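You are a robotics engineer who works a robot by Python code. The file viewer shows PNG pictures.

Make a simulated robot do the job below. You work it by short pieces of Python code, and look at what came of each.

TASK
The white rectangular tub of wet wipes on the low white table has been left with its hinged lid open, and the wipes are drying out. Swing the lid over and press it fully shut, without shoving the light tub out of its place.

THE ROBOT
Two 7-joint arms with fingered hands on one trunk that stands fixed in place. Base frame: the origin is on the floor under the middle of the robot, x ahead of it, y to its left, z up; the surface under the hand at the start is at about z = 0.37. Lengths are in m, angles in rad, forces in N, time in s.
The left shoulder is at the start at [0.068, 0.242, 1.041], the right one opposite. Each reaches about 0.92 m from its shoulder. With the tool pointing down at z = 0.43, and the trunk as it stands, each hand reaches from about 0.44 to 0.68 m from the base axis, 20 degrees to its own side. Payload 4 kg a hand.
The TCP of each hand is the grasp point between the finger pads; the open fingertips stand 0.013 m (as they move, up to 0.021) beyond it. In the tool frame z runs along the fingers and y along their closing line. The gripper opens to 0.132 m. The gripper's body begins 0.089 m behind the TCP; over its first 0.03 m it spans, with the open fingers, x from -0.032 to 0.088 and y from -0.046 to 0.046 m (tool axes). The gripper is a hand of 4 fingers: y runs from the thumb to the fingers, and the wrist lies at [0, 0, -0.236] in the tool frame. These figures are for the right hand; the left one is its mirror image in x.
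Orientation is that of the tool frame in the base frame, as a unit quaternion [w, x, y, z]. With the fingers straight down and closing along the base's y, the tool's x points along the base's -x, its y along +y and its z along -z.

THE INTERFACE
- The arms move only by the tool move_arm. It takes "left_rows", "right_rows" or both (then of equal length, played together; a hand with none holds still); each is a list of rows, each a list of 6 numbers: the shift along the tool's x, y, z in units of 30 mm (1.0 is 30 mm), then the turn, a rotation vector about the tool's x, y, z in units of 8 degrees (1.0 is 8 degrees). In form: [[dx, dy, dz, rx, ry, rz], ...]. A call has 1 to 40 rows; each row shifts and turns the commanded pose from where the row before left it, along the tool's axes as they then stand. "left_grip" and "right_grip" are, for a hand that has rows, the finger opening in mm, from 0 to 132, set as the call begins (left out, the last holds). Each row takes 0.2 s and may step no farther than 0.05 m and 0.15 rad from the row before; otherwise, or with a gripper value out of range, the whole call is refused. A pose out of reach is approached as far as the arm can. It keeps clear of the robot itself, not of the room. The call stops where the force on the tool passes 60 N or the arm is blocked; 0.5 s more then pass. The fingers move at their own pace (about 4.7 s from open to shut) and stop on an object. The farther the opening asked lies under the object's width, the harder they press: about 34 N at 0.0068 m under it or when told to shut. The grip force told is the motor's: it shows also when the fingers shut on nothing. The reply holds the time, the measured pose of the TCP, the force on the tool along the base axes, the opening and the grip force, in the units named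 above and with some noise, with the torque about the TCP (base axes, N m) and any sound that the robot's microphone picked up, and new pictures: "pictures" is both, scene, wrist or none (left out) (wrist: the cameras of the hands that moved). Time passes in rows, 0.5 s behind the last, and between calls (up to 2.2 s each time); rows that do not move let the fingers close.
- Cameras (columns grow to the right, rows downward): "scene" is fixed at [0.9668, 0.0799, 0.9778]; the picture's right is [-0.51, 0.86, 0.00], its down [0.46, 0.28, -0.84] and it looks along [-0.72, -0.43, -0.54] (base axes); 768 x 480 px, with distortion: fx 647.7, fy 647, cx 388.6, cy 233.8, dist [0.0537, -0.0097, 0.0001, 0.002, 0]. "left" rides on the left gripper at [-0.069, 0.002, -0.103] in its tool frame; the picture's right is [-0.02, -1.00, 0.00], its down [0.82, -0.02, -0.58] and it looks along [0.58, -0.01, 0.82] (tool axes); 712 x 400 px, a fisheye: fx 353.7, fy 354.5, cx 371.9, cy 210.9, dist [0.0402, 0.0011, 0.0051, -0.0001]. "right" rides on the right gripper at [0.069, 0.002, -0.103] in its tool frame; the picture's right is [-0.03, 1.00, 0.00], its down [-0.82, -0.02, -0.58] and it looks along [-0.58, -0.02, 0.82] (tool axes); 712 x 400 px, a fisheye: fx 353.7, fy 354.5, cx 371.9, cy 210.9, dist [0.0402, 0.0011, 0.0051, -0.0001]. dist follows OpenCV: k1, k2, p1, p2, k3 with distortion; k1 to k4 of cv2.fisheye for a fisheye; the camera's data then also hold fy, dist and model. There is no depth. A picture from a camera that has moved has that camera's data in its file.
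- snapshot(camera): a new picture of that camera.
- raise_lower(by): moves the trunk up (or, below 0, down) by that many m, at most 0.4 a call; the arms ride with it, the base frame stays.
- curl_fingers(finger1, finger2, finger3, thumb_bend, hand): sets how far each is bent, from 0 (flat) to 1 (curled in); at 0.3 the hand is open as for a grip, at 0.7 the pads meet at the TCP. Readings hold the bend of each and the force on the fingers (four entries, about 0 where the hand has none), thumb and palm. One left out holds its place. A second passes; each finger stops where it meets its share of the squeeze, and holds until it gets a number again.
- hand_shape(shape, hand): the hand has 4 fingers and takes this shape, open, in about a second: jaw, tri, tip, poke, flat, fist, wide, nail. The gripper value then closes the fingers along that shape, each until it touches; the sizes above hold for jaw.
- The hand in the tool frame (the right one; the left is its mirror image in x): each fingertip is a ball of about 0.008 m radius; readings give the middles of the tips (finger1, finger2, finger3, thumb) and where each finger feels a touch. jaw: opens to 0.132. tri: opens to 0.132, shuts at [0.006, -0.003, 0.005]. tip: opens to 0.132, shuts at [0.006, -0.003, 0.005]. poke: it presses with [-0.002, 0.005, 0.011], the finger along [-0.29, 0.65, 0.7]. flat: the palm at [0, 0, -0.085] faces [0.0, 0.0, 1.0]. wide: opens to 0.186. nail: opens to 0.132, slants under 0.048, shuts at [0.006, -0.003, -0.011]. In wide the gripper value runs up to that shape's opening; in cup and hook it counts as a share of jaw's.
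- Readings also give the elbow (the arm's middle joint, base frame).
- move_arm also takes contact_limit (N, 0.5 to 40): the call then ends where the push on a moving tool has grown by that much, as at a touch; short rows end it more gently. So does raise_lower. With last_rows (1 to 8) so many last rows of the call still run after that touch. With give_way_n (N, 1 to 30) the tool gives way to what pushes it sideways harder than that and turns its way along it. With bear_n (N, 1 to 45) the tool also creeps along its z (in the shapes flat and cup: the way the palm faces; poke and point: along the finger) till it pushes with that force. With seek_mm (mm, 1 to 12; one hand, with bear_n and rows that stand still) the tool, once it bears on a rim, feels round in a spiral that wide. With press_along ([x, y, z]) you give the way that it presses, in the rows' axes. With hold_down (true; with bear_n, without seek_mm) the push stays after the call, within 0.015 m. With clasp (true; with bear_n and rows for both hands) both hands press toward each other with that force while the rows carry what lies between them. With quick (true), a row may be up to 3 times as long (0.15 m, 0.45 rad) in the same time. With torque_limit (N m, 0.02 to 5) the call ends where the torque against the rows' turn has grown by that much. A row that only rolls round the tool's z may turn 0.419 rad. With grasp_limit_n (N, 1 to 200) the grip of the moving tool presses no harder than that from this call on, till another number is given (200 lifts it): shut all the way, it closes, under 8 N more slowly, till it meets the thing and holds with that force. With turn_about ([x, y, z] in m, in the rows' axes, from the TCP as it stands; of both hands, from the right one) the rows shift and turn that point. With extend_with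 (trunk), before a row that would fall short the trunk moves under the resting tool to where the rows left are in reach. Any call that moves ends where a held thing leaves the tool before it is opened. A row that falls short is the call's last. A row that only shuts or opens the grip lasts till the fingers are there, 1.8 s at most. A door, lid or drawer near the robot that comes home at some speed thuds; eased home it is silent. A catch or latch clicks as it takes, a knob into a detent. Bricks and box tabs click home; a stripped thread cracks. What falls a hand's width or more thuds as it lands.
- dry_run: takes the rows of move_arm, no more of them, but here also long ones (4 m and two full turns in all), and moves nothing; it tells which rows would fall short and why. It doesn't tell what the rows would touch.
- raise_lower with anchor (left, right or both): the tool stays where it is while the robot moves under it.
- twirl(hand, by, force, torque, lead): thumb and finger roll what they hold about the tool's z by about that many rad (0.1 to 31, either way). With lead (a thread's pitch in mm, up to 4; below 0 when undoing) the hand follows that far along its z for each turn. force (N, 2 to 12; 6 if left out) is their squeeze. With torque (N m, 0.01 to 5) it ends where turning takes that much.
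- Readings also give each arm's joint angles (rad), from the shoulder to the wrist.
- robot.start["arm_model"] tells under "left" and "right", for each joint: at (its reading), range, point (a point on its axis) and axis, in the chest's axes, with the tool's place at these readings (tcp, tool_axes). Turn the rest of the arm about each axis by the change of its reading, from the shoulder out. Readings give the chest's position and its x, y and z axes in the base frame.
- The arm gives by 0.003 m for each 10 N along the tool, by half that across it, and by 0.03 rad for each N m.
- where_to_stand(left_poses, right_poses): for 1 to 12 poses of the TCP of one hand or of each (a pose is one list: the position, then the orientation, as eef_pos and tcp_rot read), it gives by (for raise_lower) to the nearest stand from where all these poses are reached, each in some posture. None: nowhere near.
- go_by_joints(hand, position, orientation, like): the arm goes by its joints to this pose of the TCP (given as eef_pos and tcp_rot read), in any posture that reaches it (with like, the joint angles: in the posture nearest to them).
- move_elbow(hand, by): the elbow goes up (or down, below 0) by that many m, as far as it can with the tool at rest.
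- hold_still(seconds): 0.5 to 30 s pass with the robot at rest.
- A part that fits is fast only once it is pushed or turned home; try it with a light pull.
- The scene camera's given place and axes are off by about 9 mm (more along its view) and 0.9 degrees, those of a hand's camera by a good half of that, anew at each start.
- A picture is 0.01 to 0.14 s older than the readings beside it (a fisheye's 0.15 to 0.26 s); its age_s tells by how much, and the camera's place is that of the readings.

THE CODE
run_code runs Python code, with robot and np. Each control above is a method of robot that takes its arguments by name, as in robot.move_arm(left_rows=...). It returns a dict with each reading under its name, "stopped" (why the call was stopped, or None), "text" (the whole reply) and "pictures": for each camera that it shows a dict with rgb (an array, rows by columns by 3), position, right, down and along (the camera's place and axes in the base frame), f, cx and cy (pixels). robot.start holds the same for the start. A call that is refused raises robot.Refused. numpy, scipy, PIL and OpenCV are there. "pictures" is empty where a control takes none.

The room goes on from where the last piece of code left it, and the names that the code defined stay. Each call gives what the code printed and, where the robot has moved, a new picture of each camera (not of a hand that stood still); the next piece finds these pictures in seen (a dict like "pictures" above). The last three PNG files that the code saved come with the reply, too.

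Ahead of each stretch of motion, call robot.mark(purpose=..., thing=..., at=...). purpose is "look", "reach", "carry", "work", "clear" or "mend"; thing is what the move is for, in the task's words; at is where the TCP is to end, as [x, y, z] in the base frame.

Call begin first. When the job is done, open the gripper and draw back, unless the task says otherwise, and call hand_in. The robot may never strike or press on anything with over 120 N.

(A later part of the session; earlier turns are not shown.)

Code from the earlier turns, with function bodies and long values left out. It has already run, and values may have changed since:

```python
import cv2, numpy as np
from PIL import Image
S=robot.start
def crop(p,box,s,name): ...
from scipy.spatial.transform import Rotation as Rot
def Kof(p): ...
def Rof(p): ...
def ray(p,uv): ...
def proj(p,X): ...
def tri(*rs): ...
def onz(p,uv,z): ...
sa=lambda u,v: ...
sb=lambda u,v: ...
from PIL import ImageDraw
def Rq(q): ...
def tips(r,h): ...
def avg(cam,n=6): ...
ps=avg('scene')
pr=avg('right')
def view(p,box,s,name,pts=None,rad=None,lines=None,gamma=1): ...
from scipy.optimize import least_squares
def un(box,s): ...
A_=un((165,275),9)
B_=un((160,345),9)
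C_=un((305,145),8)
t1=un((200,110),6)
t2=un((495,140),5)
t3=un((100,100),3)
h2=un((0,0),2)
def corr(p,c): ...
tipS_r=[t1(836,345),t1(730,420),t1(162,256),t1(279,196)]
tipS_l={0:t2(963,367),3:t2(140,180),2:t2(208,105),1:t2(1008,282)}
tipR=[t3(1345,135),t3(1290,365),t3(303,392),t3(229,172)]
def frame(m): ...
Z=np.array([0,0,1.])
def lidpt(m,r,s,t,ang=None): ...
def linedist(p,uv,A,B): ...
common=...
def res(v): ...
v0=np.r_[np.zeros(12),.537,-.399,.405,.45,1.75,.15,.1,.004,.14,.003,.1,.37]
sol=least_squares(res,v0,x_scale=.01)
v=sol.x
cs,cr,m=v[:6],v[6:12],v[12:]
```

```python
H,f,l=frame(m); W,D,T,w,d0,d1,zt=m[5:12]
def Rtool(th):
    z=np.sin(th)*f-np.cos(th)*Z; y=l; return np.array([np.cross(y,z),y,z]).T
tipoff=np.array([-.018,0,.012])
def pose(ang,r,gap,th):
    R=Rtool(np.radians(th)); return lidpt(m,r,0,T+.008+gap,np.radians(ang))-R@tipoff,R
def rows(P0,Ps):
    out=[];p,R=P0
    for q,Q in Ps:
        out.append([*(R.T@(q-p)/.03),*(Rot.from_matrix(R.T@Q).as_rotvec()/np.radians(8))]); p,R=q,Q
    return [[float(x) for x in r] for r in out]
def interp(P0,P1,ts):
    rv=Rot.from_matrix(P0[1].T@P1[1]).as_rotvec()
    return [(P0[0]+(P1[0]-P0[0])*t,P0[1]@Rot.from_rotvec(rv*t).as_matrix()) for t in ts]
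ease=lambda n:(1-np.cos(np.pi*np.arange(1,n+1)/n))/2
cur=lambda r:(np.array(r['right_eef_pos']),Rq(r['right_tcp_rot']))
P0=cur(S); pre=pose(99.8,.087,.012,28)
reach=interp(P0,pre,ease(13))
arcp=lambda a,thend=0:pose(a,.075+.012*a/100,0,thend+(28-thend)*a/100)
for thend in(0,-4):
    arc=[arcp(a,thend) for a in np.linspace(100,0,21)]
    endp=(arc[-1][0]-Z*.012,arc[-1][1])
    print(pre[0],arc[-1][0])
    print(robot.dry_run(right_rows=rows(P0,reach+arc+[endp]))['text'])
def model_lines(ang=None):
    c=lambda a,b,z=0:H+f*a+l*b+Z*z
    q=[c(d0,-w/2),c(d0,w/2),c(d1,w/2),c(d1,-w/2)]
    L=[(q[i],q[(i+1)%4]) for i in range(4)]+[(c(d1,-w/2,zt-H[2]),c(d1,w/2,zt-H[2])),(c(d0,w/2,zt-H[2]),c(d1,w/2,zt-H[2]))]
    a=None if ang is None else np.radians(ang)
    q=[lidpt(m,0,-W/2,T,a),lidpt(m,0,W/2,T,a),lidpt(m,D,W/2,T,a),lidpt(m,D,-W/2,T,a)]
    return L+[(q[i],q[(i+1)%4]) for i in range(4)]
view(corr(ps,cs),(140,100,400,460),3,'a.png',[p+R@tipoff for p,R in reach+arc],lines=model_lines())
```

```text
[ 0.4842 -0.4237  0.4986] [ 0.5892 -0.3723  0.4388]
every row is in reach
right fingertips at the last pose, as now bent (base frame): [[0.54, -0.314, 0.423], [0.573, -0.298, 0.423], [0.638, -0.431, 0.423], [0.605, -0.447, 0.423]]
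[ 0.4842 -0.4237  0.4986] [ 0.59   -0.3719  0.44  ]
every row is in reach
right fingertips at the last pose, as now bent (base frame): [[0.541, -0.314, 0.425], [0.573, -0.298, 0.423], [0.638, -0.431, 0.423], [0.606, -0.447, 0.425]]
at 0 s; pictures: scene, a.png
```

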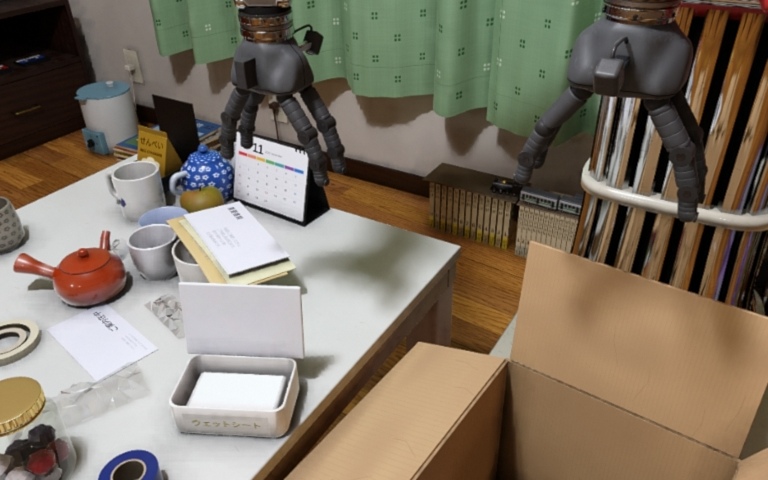

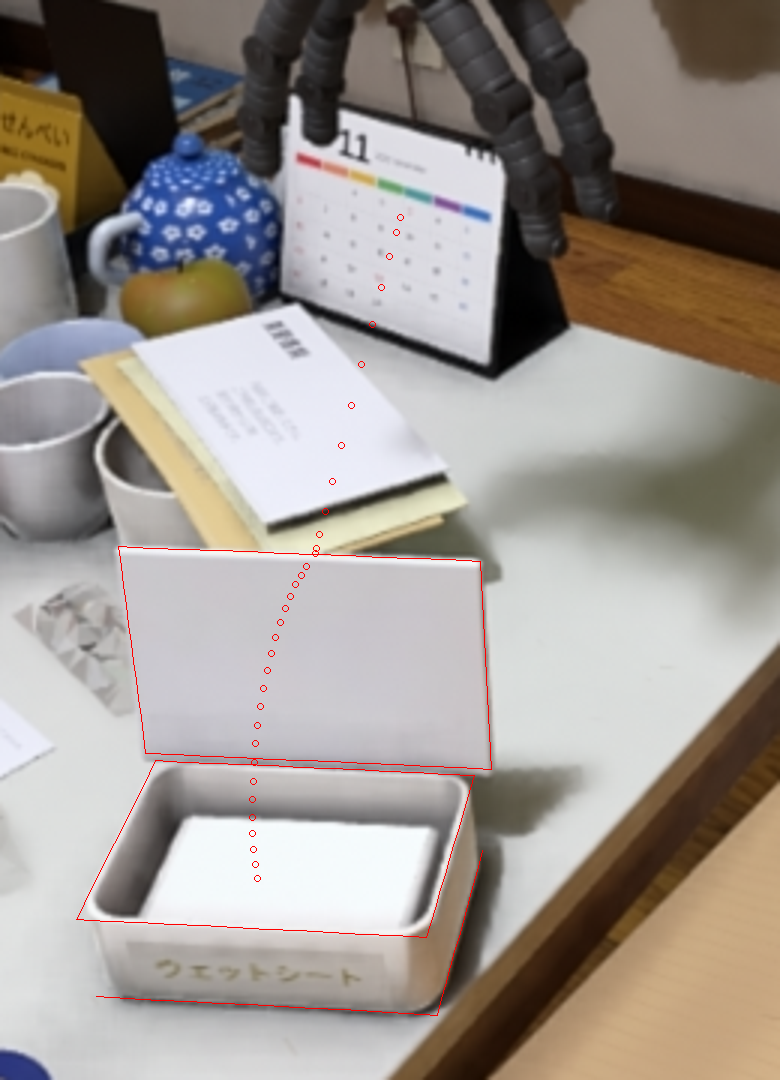

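```python
pre=pose(99.8,.085,.012,28)
reach=interp(P0,pre,ease(13))
robot.mark(purpose="reach",thing="hinged lid of the wet wipes tub",at=pre[0].tolist())
r1=robot.move_arm(right_rows=rows(P0,reach),right_grip=54)
print(r1['text']); print(pre[0], np.degrees(Rot.from_matrix(pre[1].T@cur(r1)[1]).as_rotvec()))
loc=lambda X:(np.atleast_2d(X)-H)@np.array([f,l,Z]).T
print(loc(tips(r1,'right')))
s1=robot.snapshot(camera='scene')['pictures']['scene']; w1=robot.snapshot(camera='right')['pictures']['right']
view(corr(s1,cs),(140,180,400,460),4,'a.png',tips(r1,'right'),.008,lines=model_lines())
view(corr(w1,cr),(0,0,712,400),2,'b.png',tips(r1,'right'),.008,lines=model_lines())
```

```text
clock: 3.7
left_eef_pos: [0.3968, -0.0306, 0.6903]
left_tcp_rot: [-0.001, -0.001, 1.0, 0.0]
left_contact_force: [-0.9, -0.4, 0.3]
left_wrist_torque: [0.01, 0.02, -0.02]
left_width: 0.132
left_finger_force: 0.1
left_shape: jaw
left_bend: [0.3, 0.3, 0.3, 0.3]
left_finger forces: [0.1, 0.0, 0.1, 0.1, 0.0, 0.0]
left_fingertips: [[-0.0176, 0.0735, 0.0054], [0.0179, 0.0744, 0.0051], [0.018, -0.0742, 0.0053], [-0.0178, -0.0743, 0.0055]]
left_joint angles: [0.995, 0.148, -1.141, 1.915, 0.888, -2.012, 3.009]
left_elbow: [0.3342, 0.2677, 0.8062]
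right_eef_pos: [0.4828, -0.4229, 0.4969]
right_tcp_rot: [0.237, -0.216, 0.946, 0.051]
right_contact_force: [0.3, -0.2, -0.6]
right_wrist_torque: [0.0, -0.02, -0.01]
right_width: 0.0525
right_finger_force: 0.1
right_shape: jaw
right_bend: [0.54, 0.54, 0.54, 0.54]
right_finger forces: [0.0, 0.1, 0.0, 0.0, 0.1, 0.1]
right_fingertips: [[0.0182, 0.0346, 0.0066], [-0.0183, 0.0339, 0.0055], [-0.0173, -0.0339, 0.0062], [0.0178, -0.0346, 0.0051]]
right_joint angles: [0.223, 1.072, -0.572, 1.628, 1.058, -0.654, -1.721]
right_elbow: [0.1034, -0.5453, 0.8538]
right joints allow a turn about the tool's z of: [6.283, -1.396]
trunk travel left (down, up): [-0.27, 0.485]
chest position: [0.0485, -0.0, 1.0434]
chest axes: [[0.9828, 0.0003, -0.1848], [-0.0003, 1.0, 0.0], [0.1848, 0.0, 0.9828]]
[ 0.4845 -0.4236  0.4967] [ 0.5022 -0.0514  0.2252]
[[-0.0735  0.036   0.0675]
 [-0.0418  0.0351  0.0856]
 [-0.0429 -0.0327  0.0849]
 [-0.0744 -0.0332  0.0694]]
at 4 s; pictures: scene, right, a.png, b.png
```

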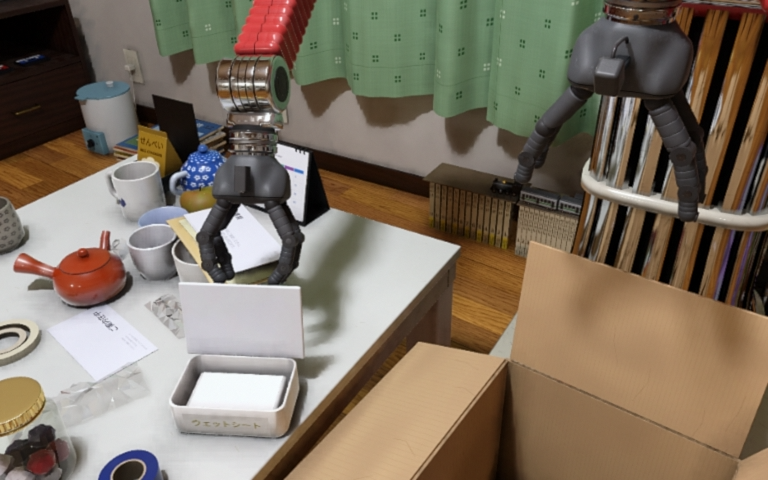

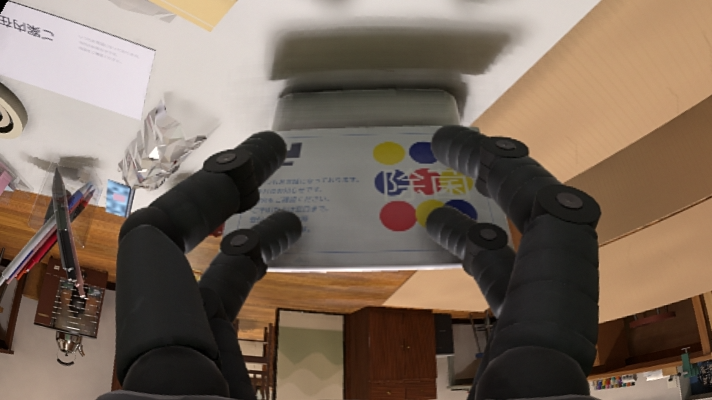

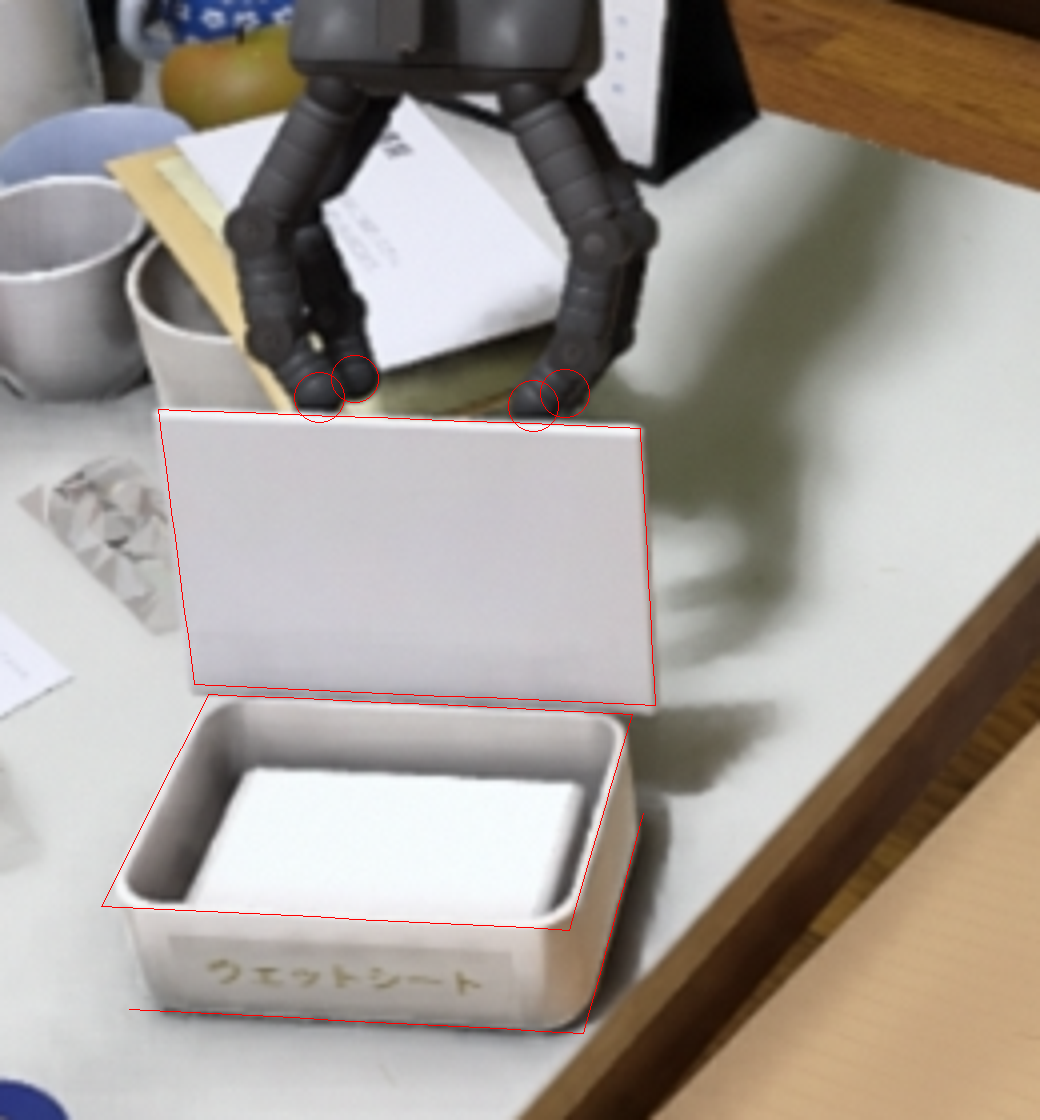

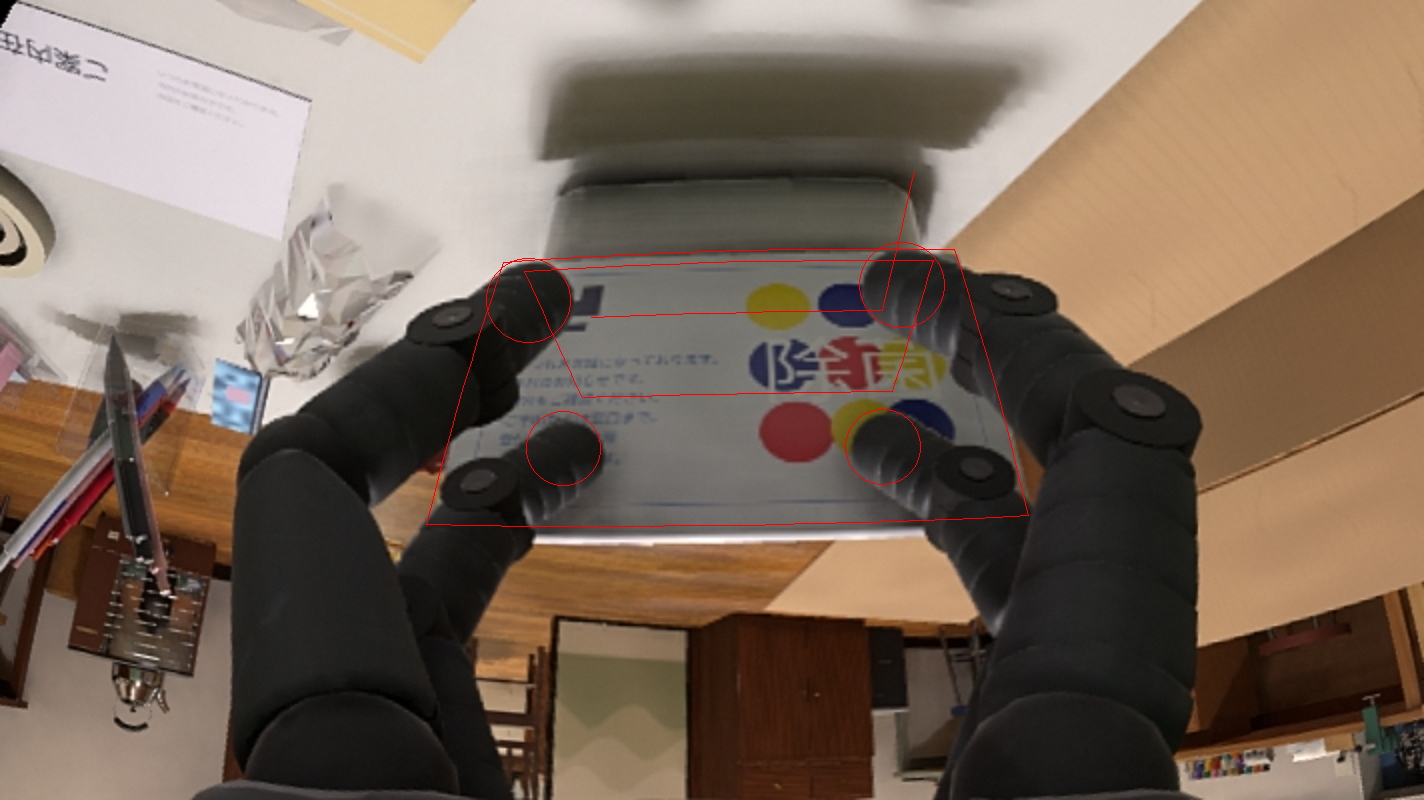

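```python
tipoff=np.array([-.018,0,.006])
arcp=lambda a:pose(a,.076+.012*a/100,0,-2+30*a/100)
cmd=pre
Ps=interp(cmd,arcp(100),[.25,.65,1])+[arcp(a) for a in(97,93.5,90,87)]
robot.mark(purpose="work",thing="hinged lid of the wet wipes tub",at=Ps[-1][0].tolist())
r2=robot.move_arm(right_rows=rows(cmd,Ps)); cmd=Ps[-1]
def show(r):
    print(r['stopped']); print('\n'.join(x for x in r['text'].split('\n') if not x.startswith(('left','chest','trunk')))); print(loc(tips(r,'right')))
show(r2)
def tubshift(p):
    g=lambda a:cv2.cvtColor(a,cv2.COLOR_RGB2GRAY)
    t=g(ps['rgb'])[412:442,172:285]; c=cv2.matchTemplate(g(p['rgb'])[392:472,142:315],t,cv2.TM_CCOEFF_NORMED); _,mx,_,xy=cv2.minMaxLoc(c); return xy[0]-30,xy[1]-20,mx
s1=robot.snapshot(camera='scene')['pictures']['scene']; print(tubshift(s1))
view(corr(s1,cs),(140,220,340,460),4,'a.png',tips(r2,'right'),.008,lines=model_lines(87))
```

```text
None
clock: 5.6
right_eef_pos: [0.513, -0.4089, 0.4997]
right_tcp_rot: [0.204, -0.219, 0.953, 0.046]
right_contact_force: [-0.6, -0.1, -0.3]
right_wrist_torque: [0.0, 0.01, 0.0]
right_width: 0.0525
right_finger_force: 0.1
right_shape: jaw
right_bend: [0.54, 0.54, 0.54, 0.54]
right_finger forces: [0.0, 0.1, 0.1, 0.1, 0.0, 0.1]
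right_fingertips: [[0.0182, 0.0346, 0.0066], [-0.0183, 0.0339, 0.0055], [-0.0173, -0.0339, 0.0062], [0.0178, -0.0346, 0.0051]]
right_joint angles: [0.375, 0.984, -0.616, 1.562, 1.025, -0.826, -1.717]
right_elbow: [0.1327, -0.5281, 0.8377]
right joints allow a turn about the tool's z of: [6.109, -1.396]
[[-0.0413  0.0353  0.0714]
 [-0.0084  0.0345  0.0873]
 [-0.0093 -0.0333  0.0864]
 [-0.0418 -0.0339  0.073 ]]
(0, 0, 0.9935582876205444)
at 6 s; pictures: scene, right, a.png
```

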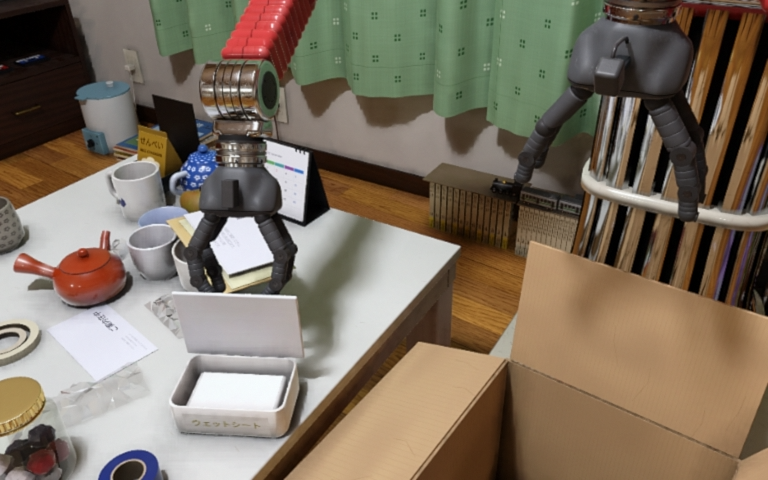

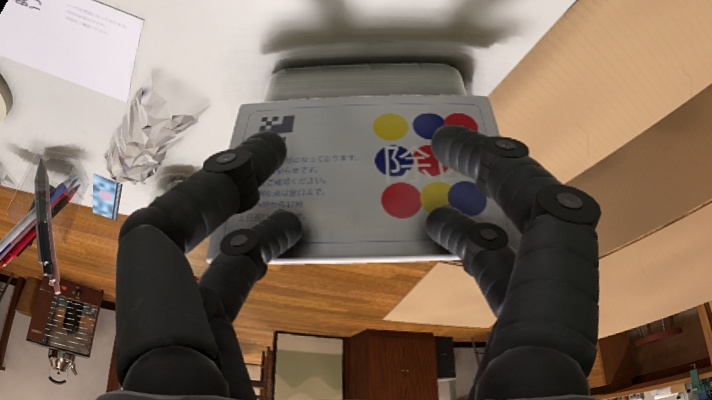

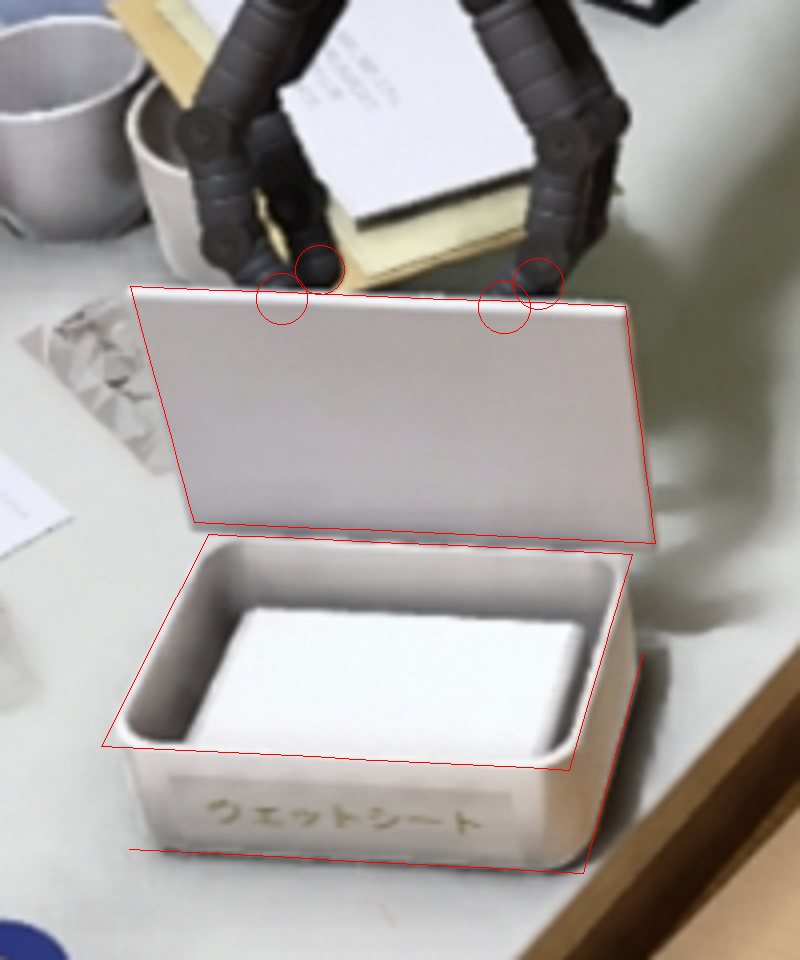

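```python
Ps=[arcp(a) for a in(84,79,73,66,59,52,45,38,31,24,18,13,9,7)]
robot.mark(purpose="work",thing="hinged lid of the wet wipes tub",at=Ps[-1][0].tolist())
r3=robot.move_arm(right_rows=rows(cmd,Ps)); cmd=Ps[-1]
show(r3)
s1=robot.snapshot(camera='scene')['pictures']['scene']; print(tubshift(s1))
view(corr(s1,cs),(140,290,340,460),5,'a.png',tips(r3,'right'),.008,lines=model_lines(7))
view(s1,(150,335,320,445),7,'b.png')
```

```text
None
clock: 9.0
right_eef_pos: [0.5889, -0.3716, 0.4424]
right_tcp_rot: [0.0, -0.226, 0.974, 0.002]
right_contact_force: [0.3, 0.2, -0.4]
right_wrist_torque: [-0.03, -0.01, 0.02]
right_width: 0.0525
right_finger_force: 0.2
right_shape: jaw
right_bend: [0.54, 0.54, 0.54, 0.54]
right_finger forces: [0.0, 0.1, 0.1, 0.0, 0.0, 0.1]
right_fingertips: [[0.0182, 0.0346, 0.0066], [-0.0183, 0.0339, 0.0055], [-0.0173, -0.0339, 0.0062], [0.0178, -0.0346, 0.0051]]
right_joint angles: [0.883, 0.515, -0.838, 0.836, 0.888, -1.229, -1.868]
right_elbow: [0.2876, -0.395, 0.8094]
right joints allow a turn about the tool's z of: [5.411, -1.222]
[[ 0.0388  0.0354  0.0211]
 [ 0.0753  0.0347  0.0222]
 [ 0.0744 -0.0331  0.0213]
 [ 0.0393 -0.0338  0.0223]]
(0, 0, 0.5076563358306885)
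at 9 s; pictures: scene, right, a.png, b.png
```

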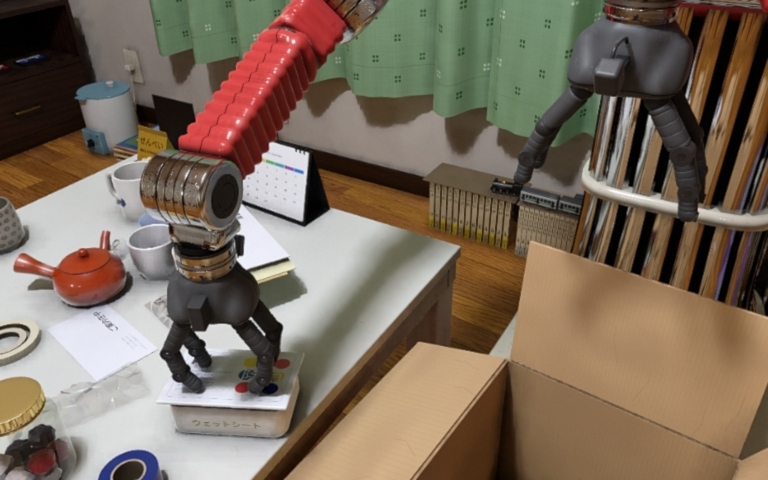

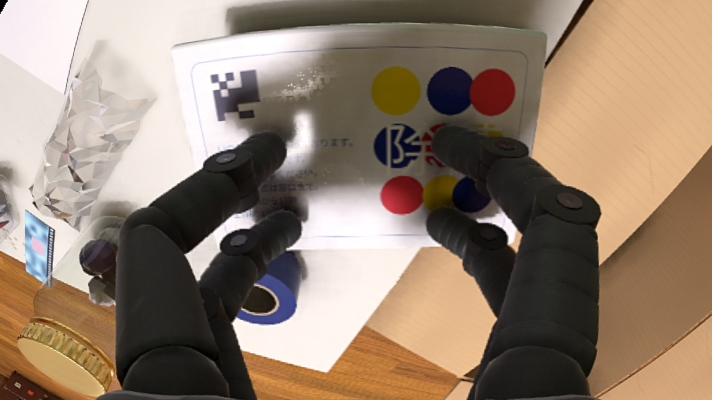

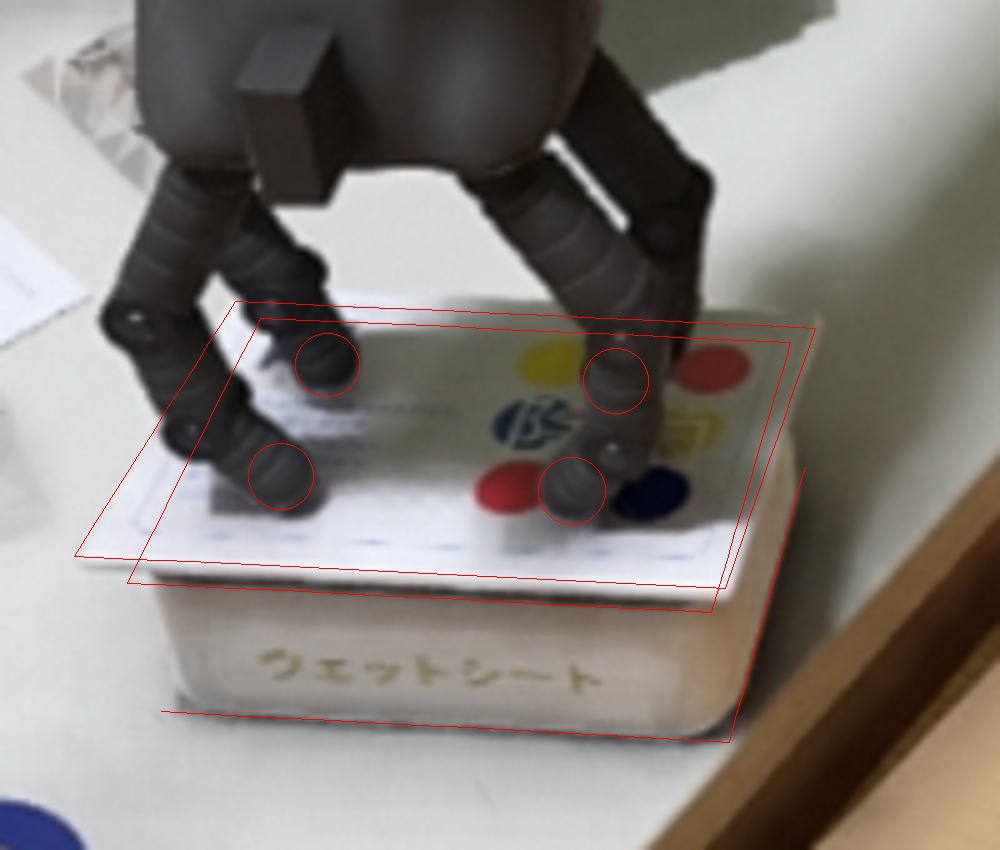

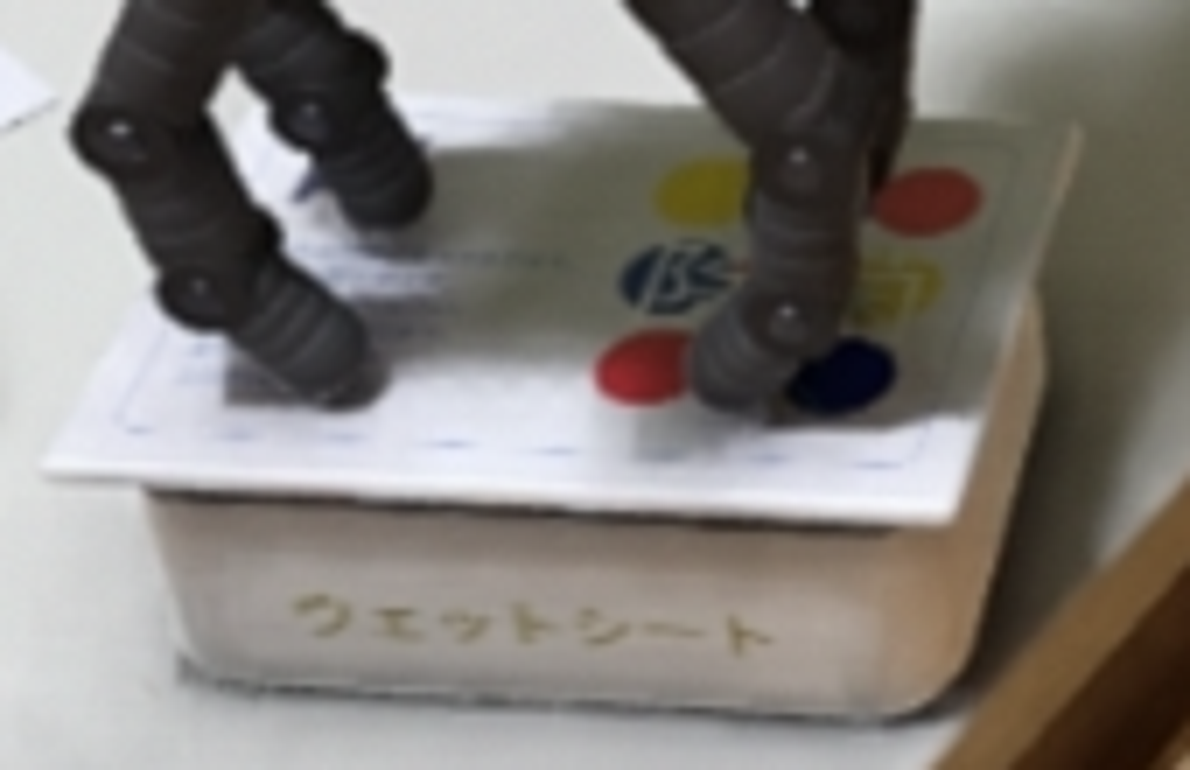

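```python
Ps=[arcp(a) for a in(5.5,4,3,2,1,0)]
Ps+=[(Ps[-1][0]-Z*.001*k,Ps[-1][1]) for k in range(1,9)]
robot.mark(purpose="work",thing="hinged lid of the wet wipes tub (press it fully shut)",at=(arcp(0)[0]-Z*.001).tolist())
r4=robot.move_arm(right_rows=rows(cmd,Ps),contact_limit=14)
show(r4)
s1=robot.snapshot(camera='scene')['pictures']['scene']; print(tubshift(s1))
view(corr(s1,cs),(140,290,340,460),5,'a.png',tips(r4,'right'),.008,lines=model_lines(0))
view(s1,(150,335,320,445),7,'b.png')
```

```text
stopped in row 12 (right hand): the force on the tool changed by as much as was asked; the commanded pose now lies on the row's line, as far along as the tool got
clock: 12.0
right_eef_pos: [0.5911, -0.3723, 0.4362]
right_tcp_rot: [-0.014, -0.227, 0.974, -0.004]
right_contact_force: [-1.3, -0.6, 3.3]
right_wrist_torque: [0.02, -0.07, -0.02]
right_width: 0.0546
right_finger_force: 0.1
right_shape: jaw
right_bend: [0.53, 0.53, 0.53, 0.54]
right_finger forces: [0.1, 1.1, 2.3, 0.1, 0.0, 0.1]
right_fingertips: [[0.0179, 0.035, 0.0057], [-0.0177, 0.0356, 0.0044], [-0.0184, -0.0363, 0.0052], [0.0178, -0.0346, 0.0051]]
right_touch: [-, [-0.023, 0.0366, 0.0153], [-0.0227, -0.0362, 0.015], -]
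right_joint angles: [0.915, 0.471, -0.846, 0.738, 0.88, -1.223, -1.901]
right_elbow: [0.3, -0.3829, 0.8125]
right joints allow a turn about the tool's z of: [5.236, -1.047]
heard: click
stopped in row 12 (right hand): the force on the tool changed by as much as was asked; the commanded pose now lies on the row's line, as far along as the tool got
[[ 0.0406  0.0341  0.0162]
 [ 0.0762  0.0348  0.0164]
 [ 0.0771 -0.0371  0.0157]
 [ 0.0409 -0.0355  0.0168]]
(13, -9, 0.5081815719604492)
at 12 s; pictures: scene, right, a.png, b.png
```

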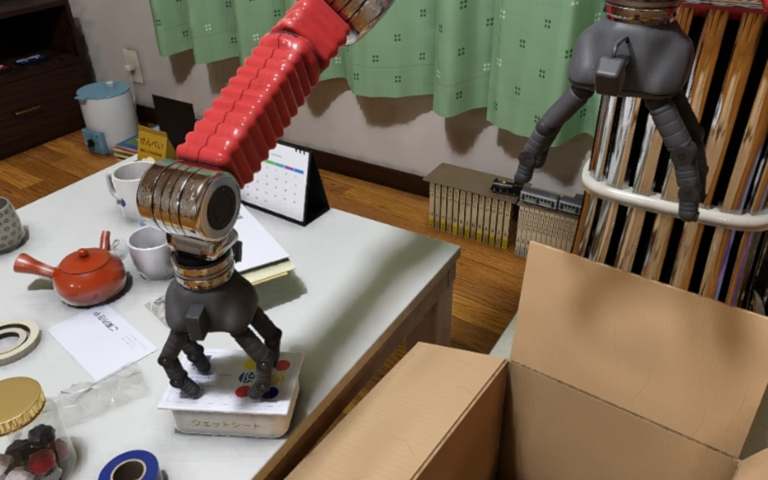

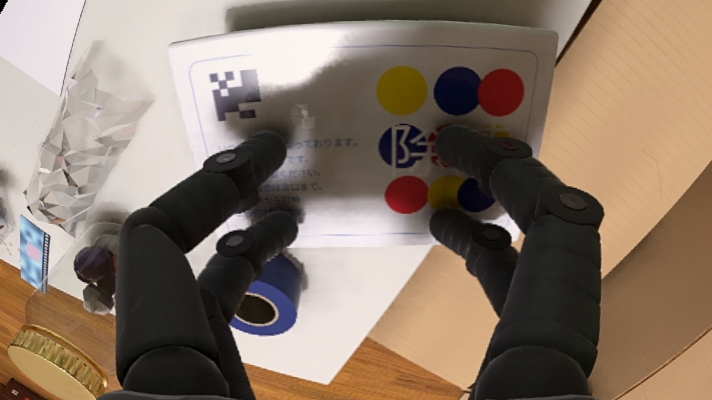

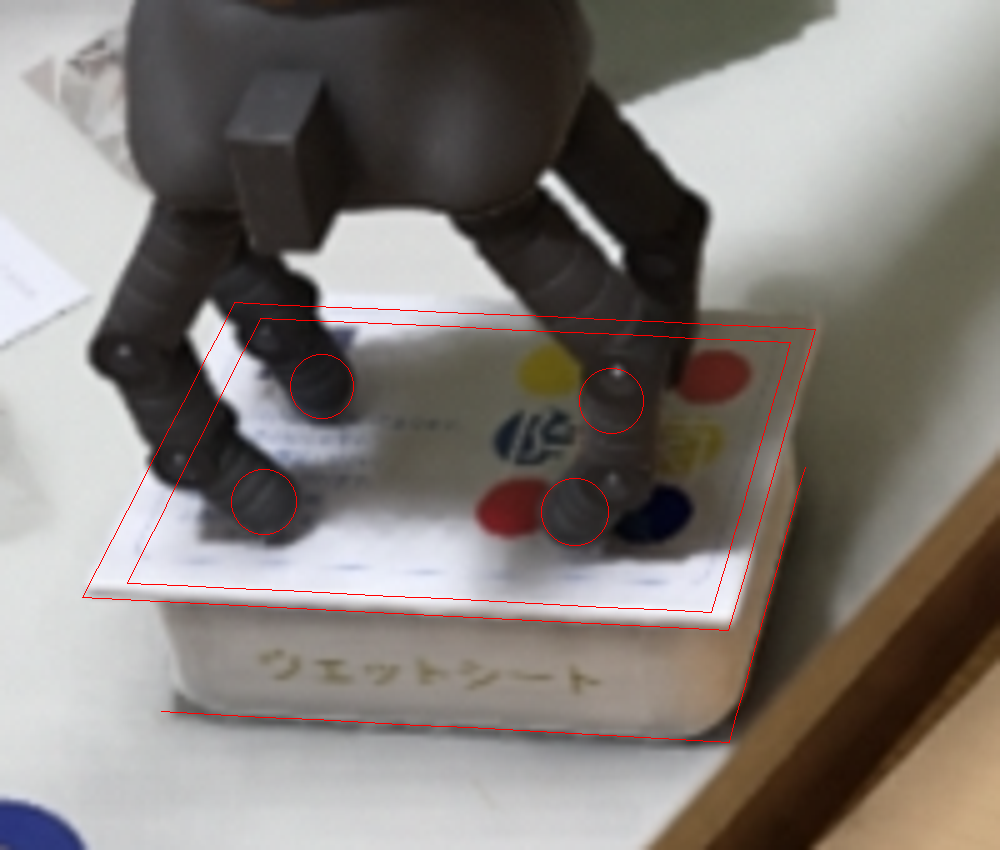

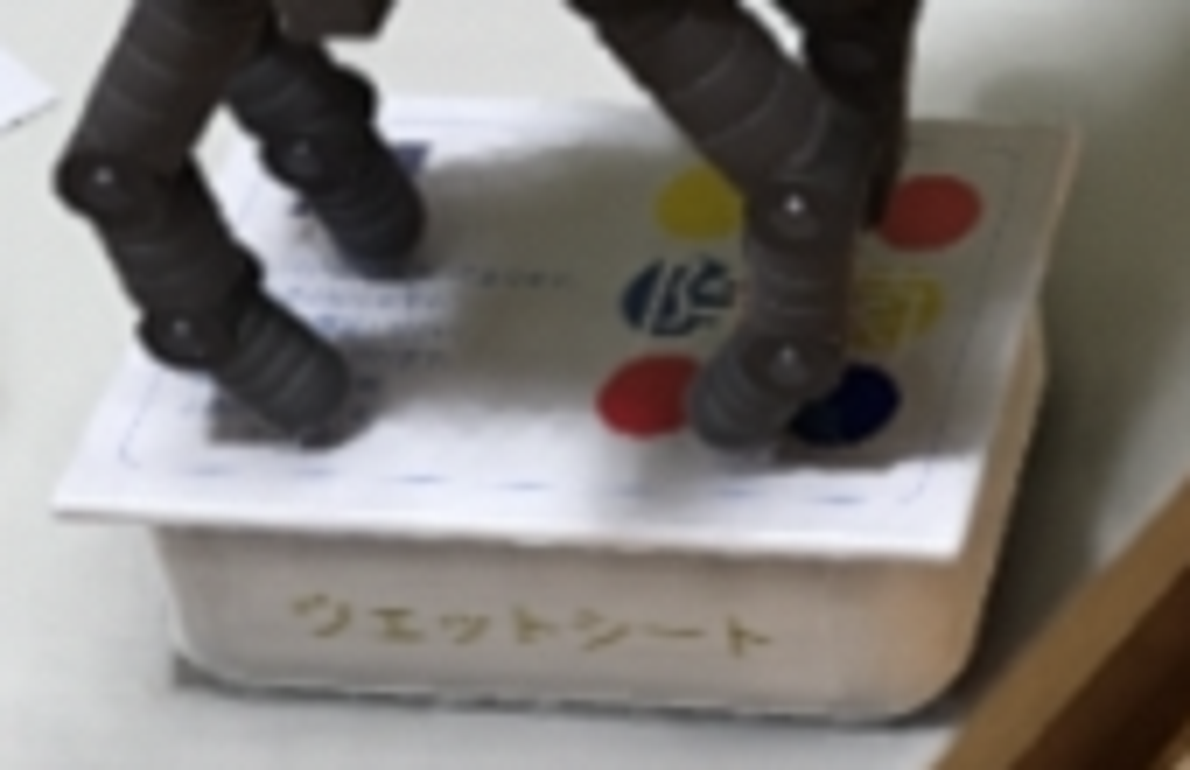

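```python
s4=avg('scene',4); w4=avg('right',4)
b=un((150,335),7)
s=corr(s4,cs); wr=corr(w4,cr)
for n,a,c in [('back+',b(1078,127),(556,31)),('red back',b(935,211),(501,92)),('red front',b(650,395),(406,194))]:
    X,e=tri(ray(s,a),ray(wr,c)); print(n,loc(X),e)
for n,a in [('back+',b(1078,127)),('front+',b(958,543)),('front-',b(53,500))]:
    o,d=ray(s,a); sgn=1 if n[-1]=='+' else -1
    print(n,loc(onz(s,a,H[2]+.007)))
def tubshift(p):
    g=lambda a:(lambda x:x-cv2.GaussianBlur(x,(0,0),2))(a[...,2].astype(np.float32))
    t=g(ps['rgb'])[418:440,188:266]; c=cv2.matchTemplate(g(p['rgb'])[398:470,158:296],t,cv2.TM_CCOEFF_NORMED); _,mx,_,xy=cv2.minMaxLoc(c); return xy[0]-30,xy[1]-20,mx
print(tubshift(s4))
view(w4,(150,0,580,270),3,'a.png')
```

```text
back+ [[-0.0021  0.0743  0.0062]] [np.float64(0.0004129326428548774), np.float64(0.0004129326428548099)]
red back [[0.0225 0.0541 0.0081]] [np.float64(0.000562754619113764), np.float64(0.000562754619113741)]
red front [[0.067  0.018  0.0076]] [np.float64(0.0009160169058983965), np.float64(0.0009160169058984771)]
back+ [[-0.0016  0.0748  0.007 ]]
front+ [[0.0947 0.0747 0.007 ]]
front- [[ 0.0952 -0.0727  0.007 ]]
(0, 0, 0.858489990234375)
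at 12 s; pictures: a.png
```

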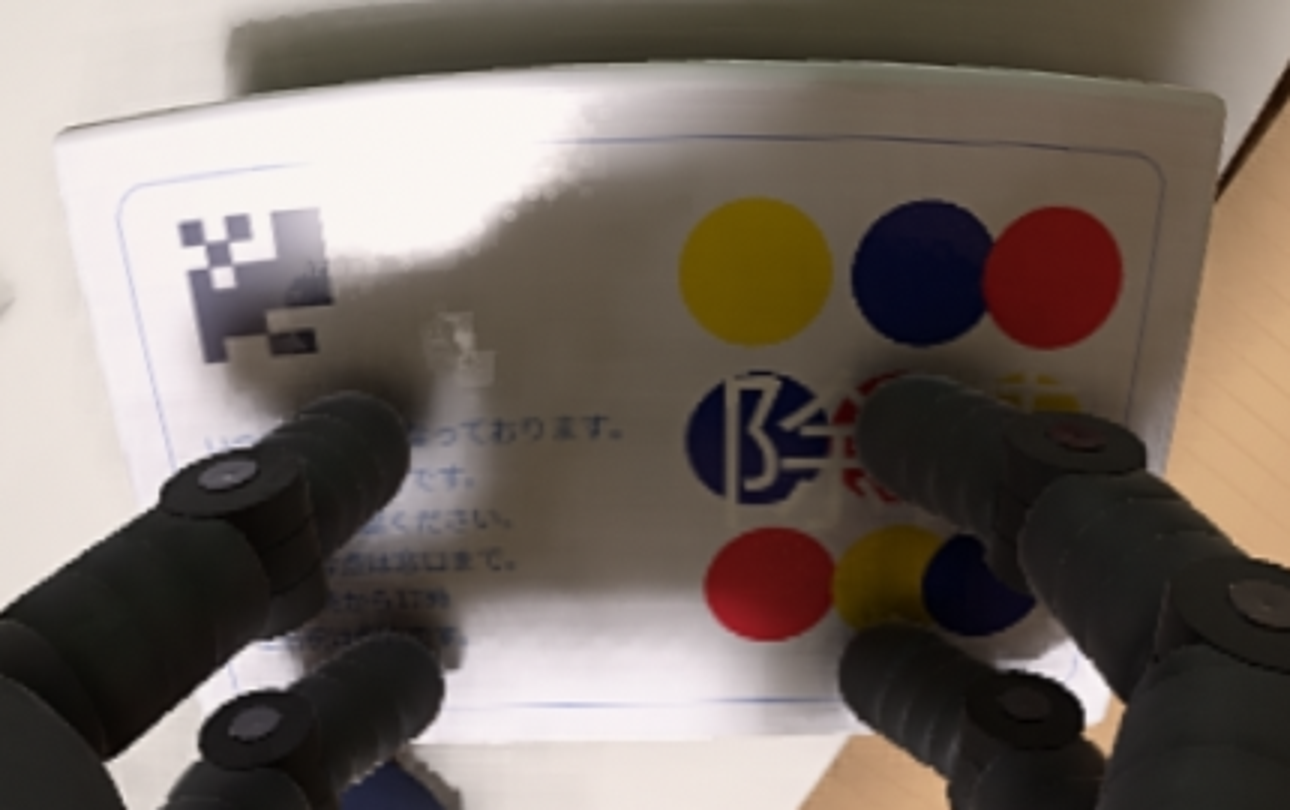

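```python
c0=cur(r4)
ts=[.08,.22,.4,.58,.75,.88,.96,1]
Ps=[(c0[0]+Z*.15*t-f*.09*t*t,c0[1]) for t in ts]
robot.mark(purpose="clear",thing="wet wipes tub",at=Ps[-1][0].tolist())
r5=robot.move_arm(right_rows=rows(c0,Ps),right_grip=110)
show(r5)
s5=avg('scene',4); print(tubshift(s5))
view(s5,(150,335,320,445),7,'a.png'); view(s4,(150,335,320,445),7,'b.png')
Image.fromarray(np.clip(3*np.abs(s5['rgb'].astype(int)-ps['rgb']),0,255).astype(np.uint8)).save('c.png')
```

```text
None
clock: 14.1
right_eef_pos: [0.5077, -0.4103, 0.585]
right_tcp_rot: [-0.015, -0.225, 0.974, -0.003]
right_contact_force: [1.0, -0.1, 0.4]
right_wrist_torque: [-0.04, 0.01, 0.01]
right_width: 0.1089
right_finger_force: 0.0
right_shape: jaw
right_bend: [0.37, 0.37, 0.37, 0.38]
right_finger forces: [0.1, 0.0, 0.0, 0.0, 0.0, 0.0]
right_fingertips: [[0.0178, 0.0631, 0.0054], [-0.0184, 0.0634, 0.0061], [-0.0177, -0.0633, 0.0061], [0.0181, -0.0631, 0.0051]]
right_joint angles: [0.726, 0.929, -0.714, 1.578, 1.028, -1.545, -1.616]
right_elbow: [0.2046, -0.5124, 0.8586]
right joints allow a turn about the tool's z of: [5.934, -1.396]
[[-0.0508  0.0648  0.1654]
 [-0.0146  0.0651  0.1636]
 [-0.0155 -0.0616  0.1635]
 [-0.0512 -0.0614  0.1656]]
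(0, 0, 0.8865323662757874)
at 14 s; pictures: scene, right, a.png, b.png, c.png
```

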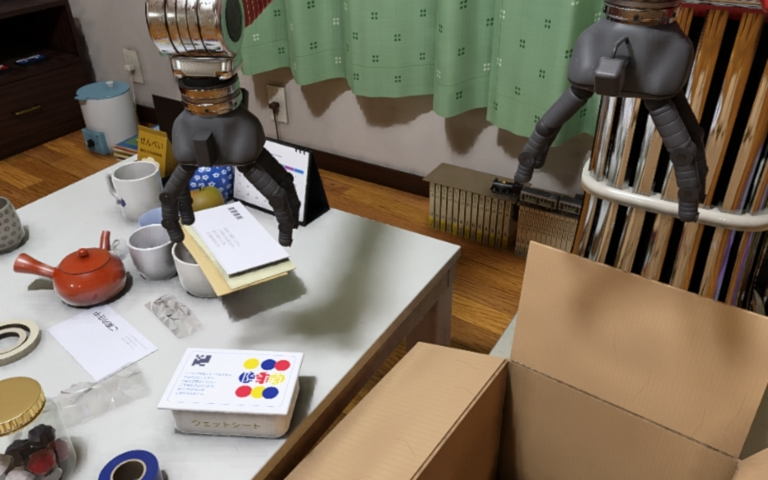

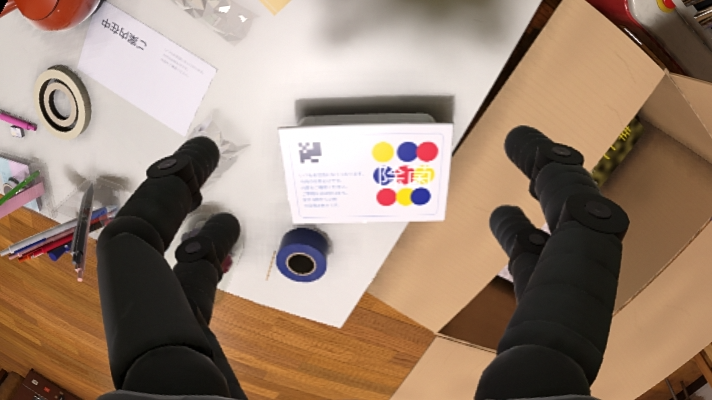

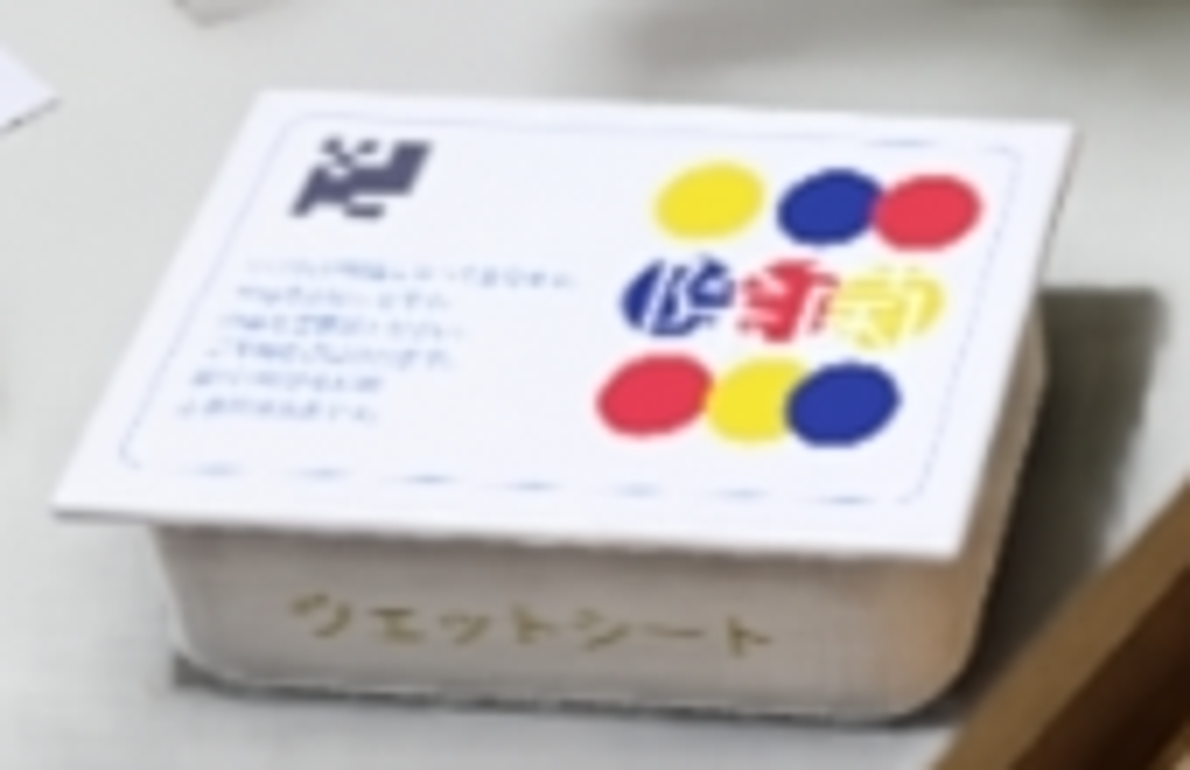

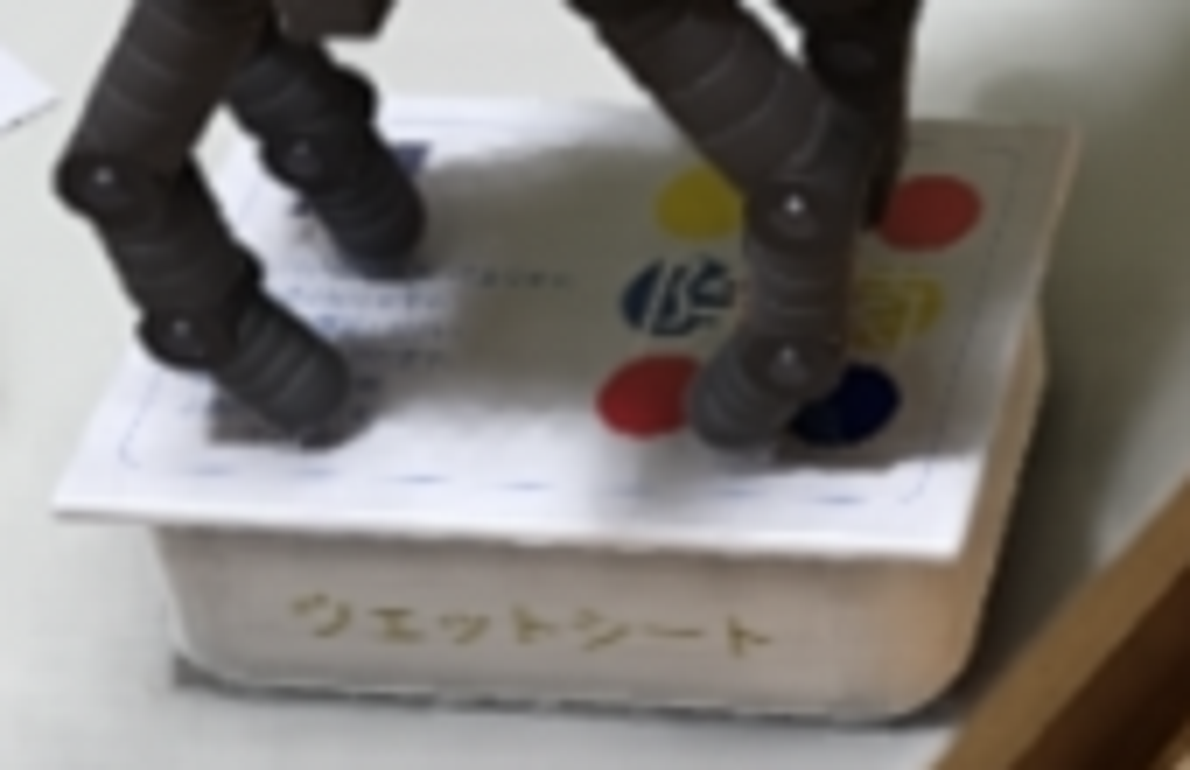

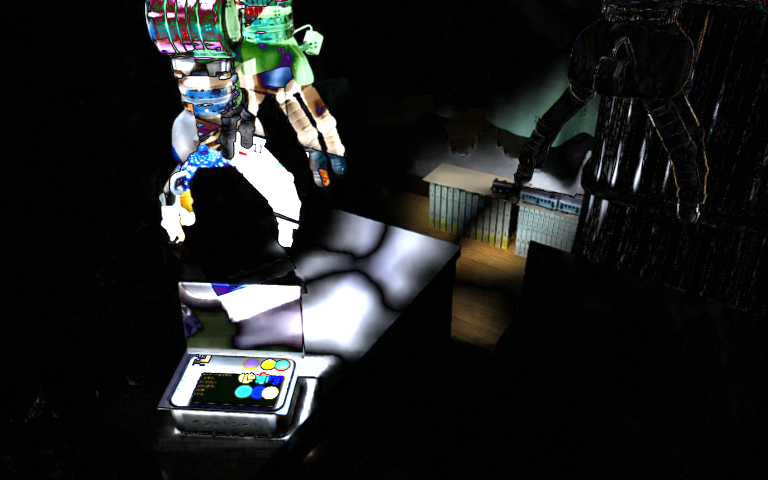

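Request:
hand_in()

```text
Handed in.
```

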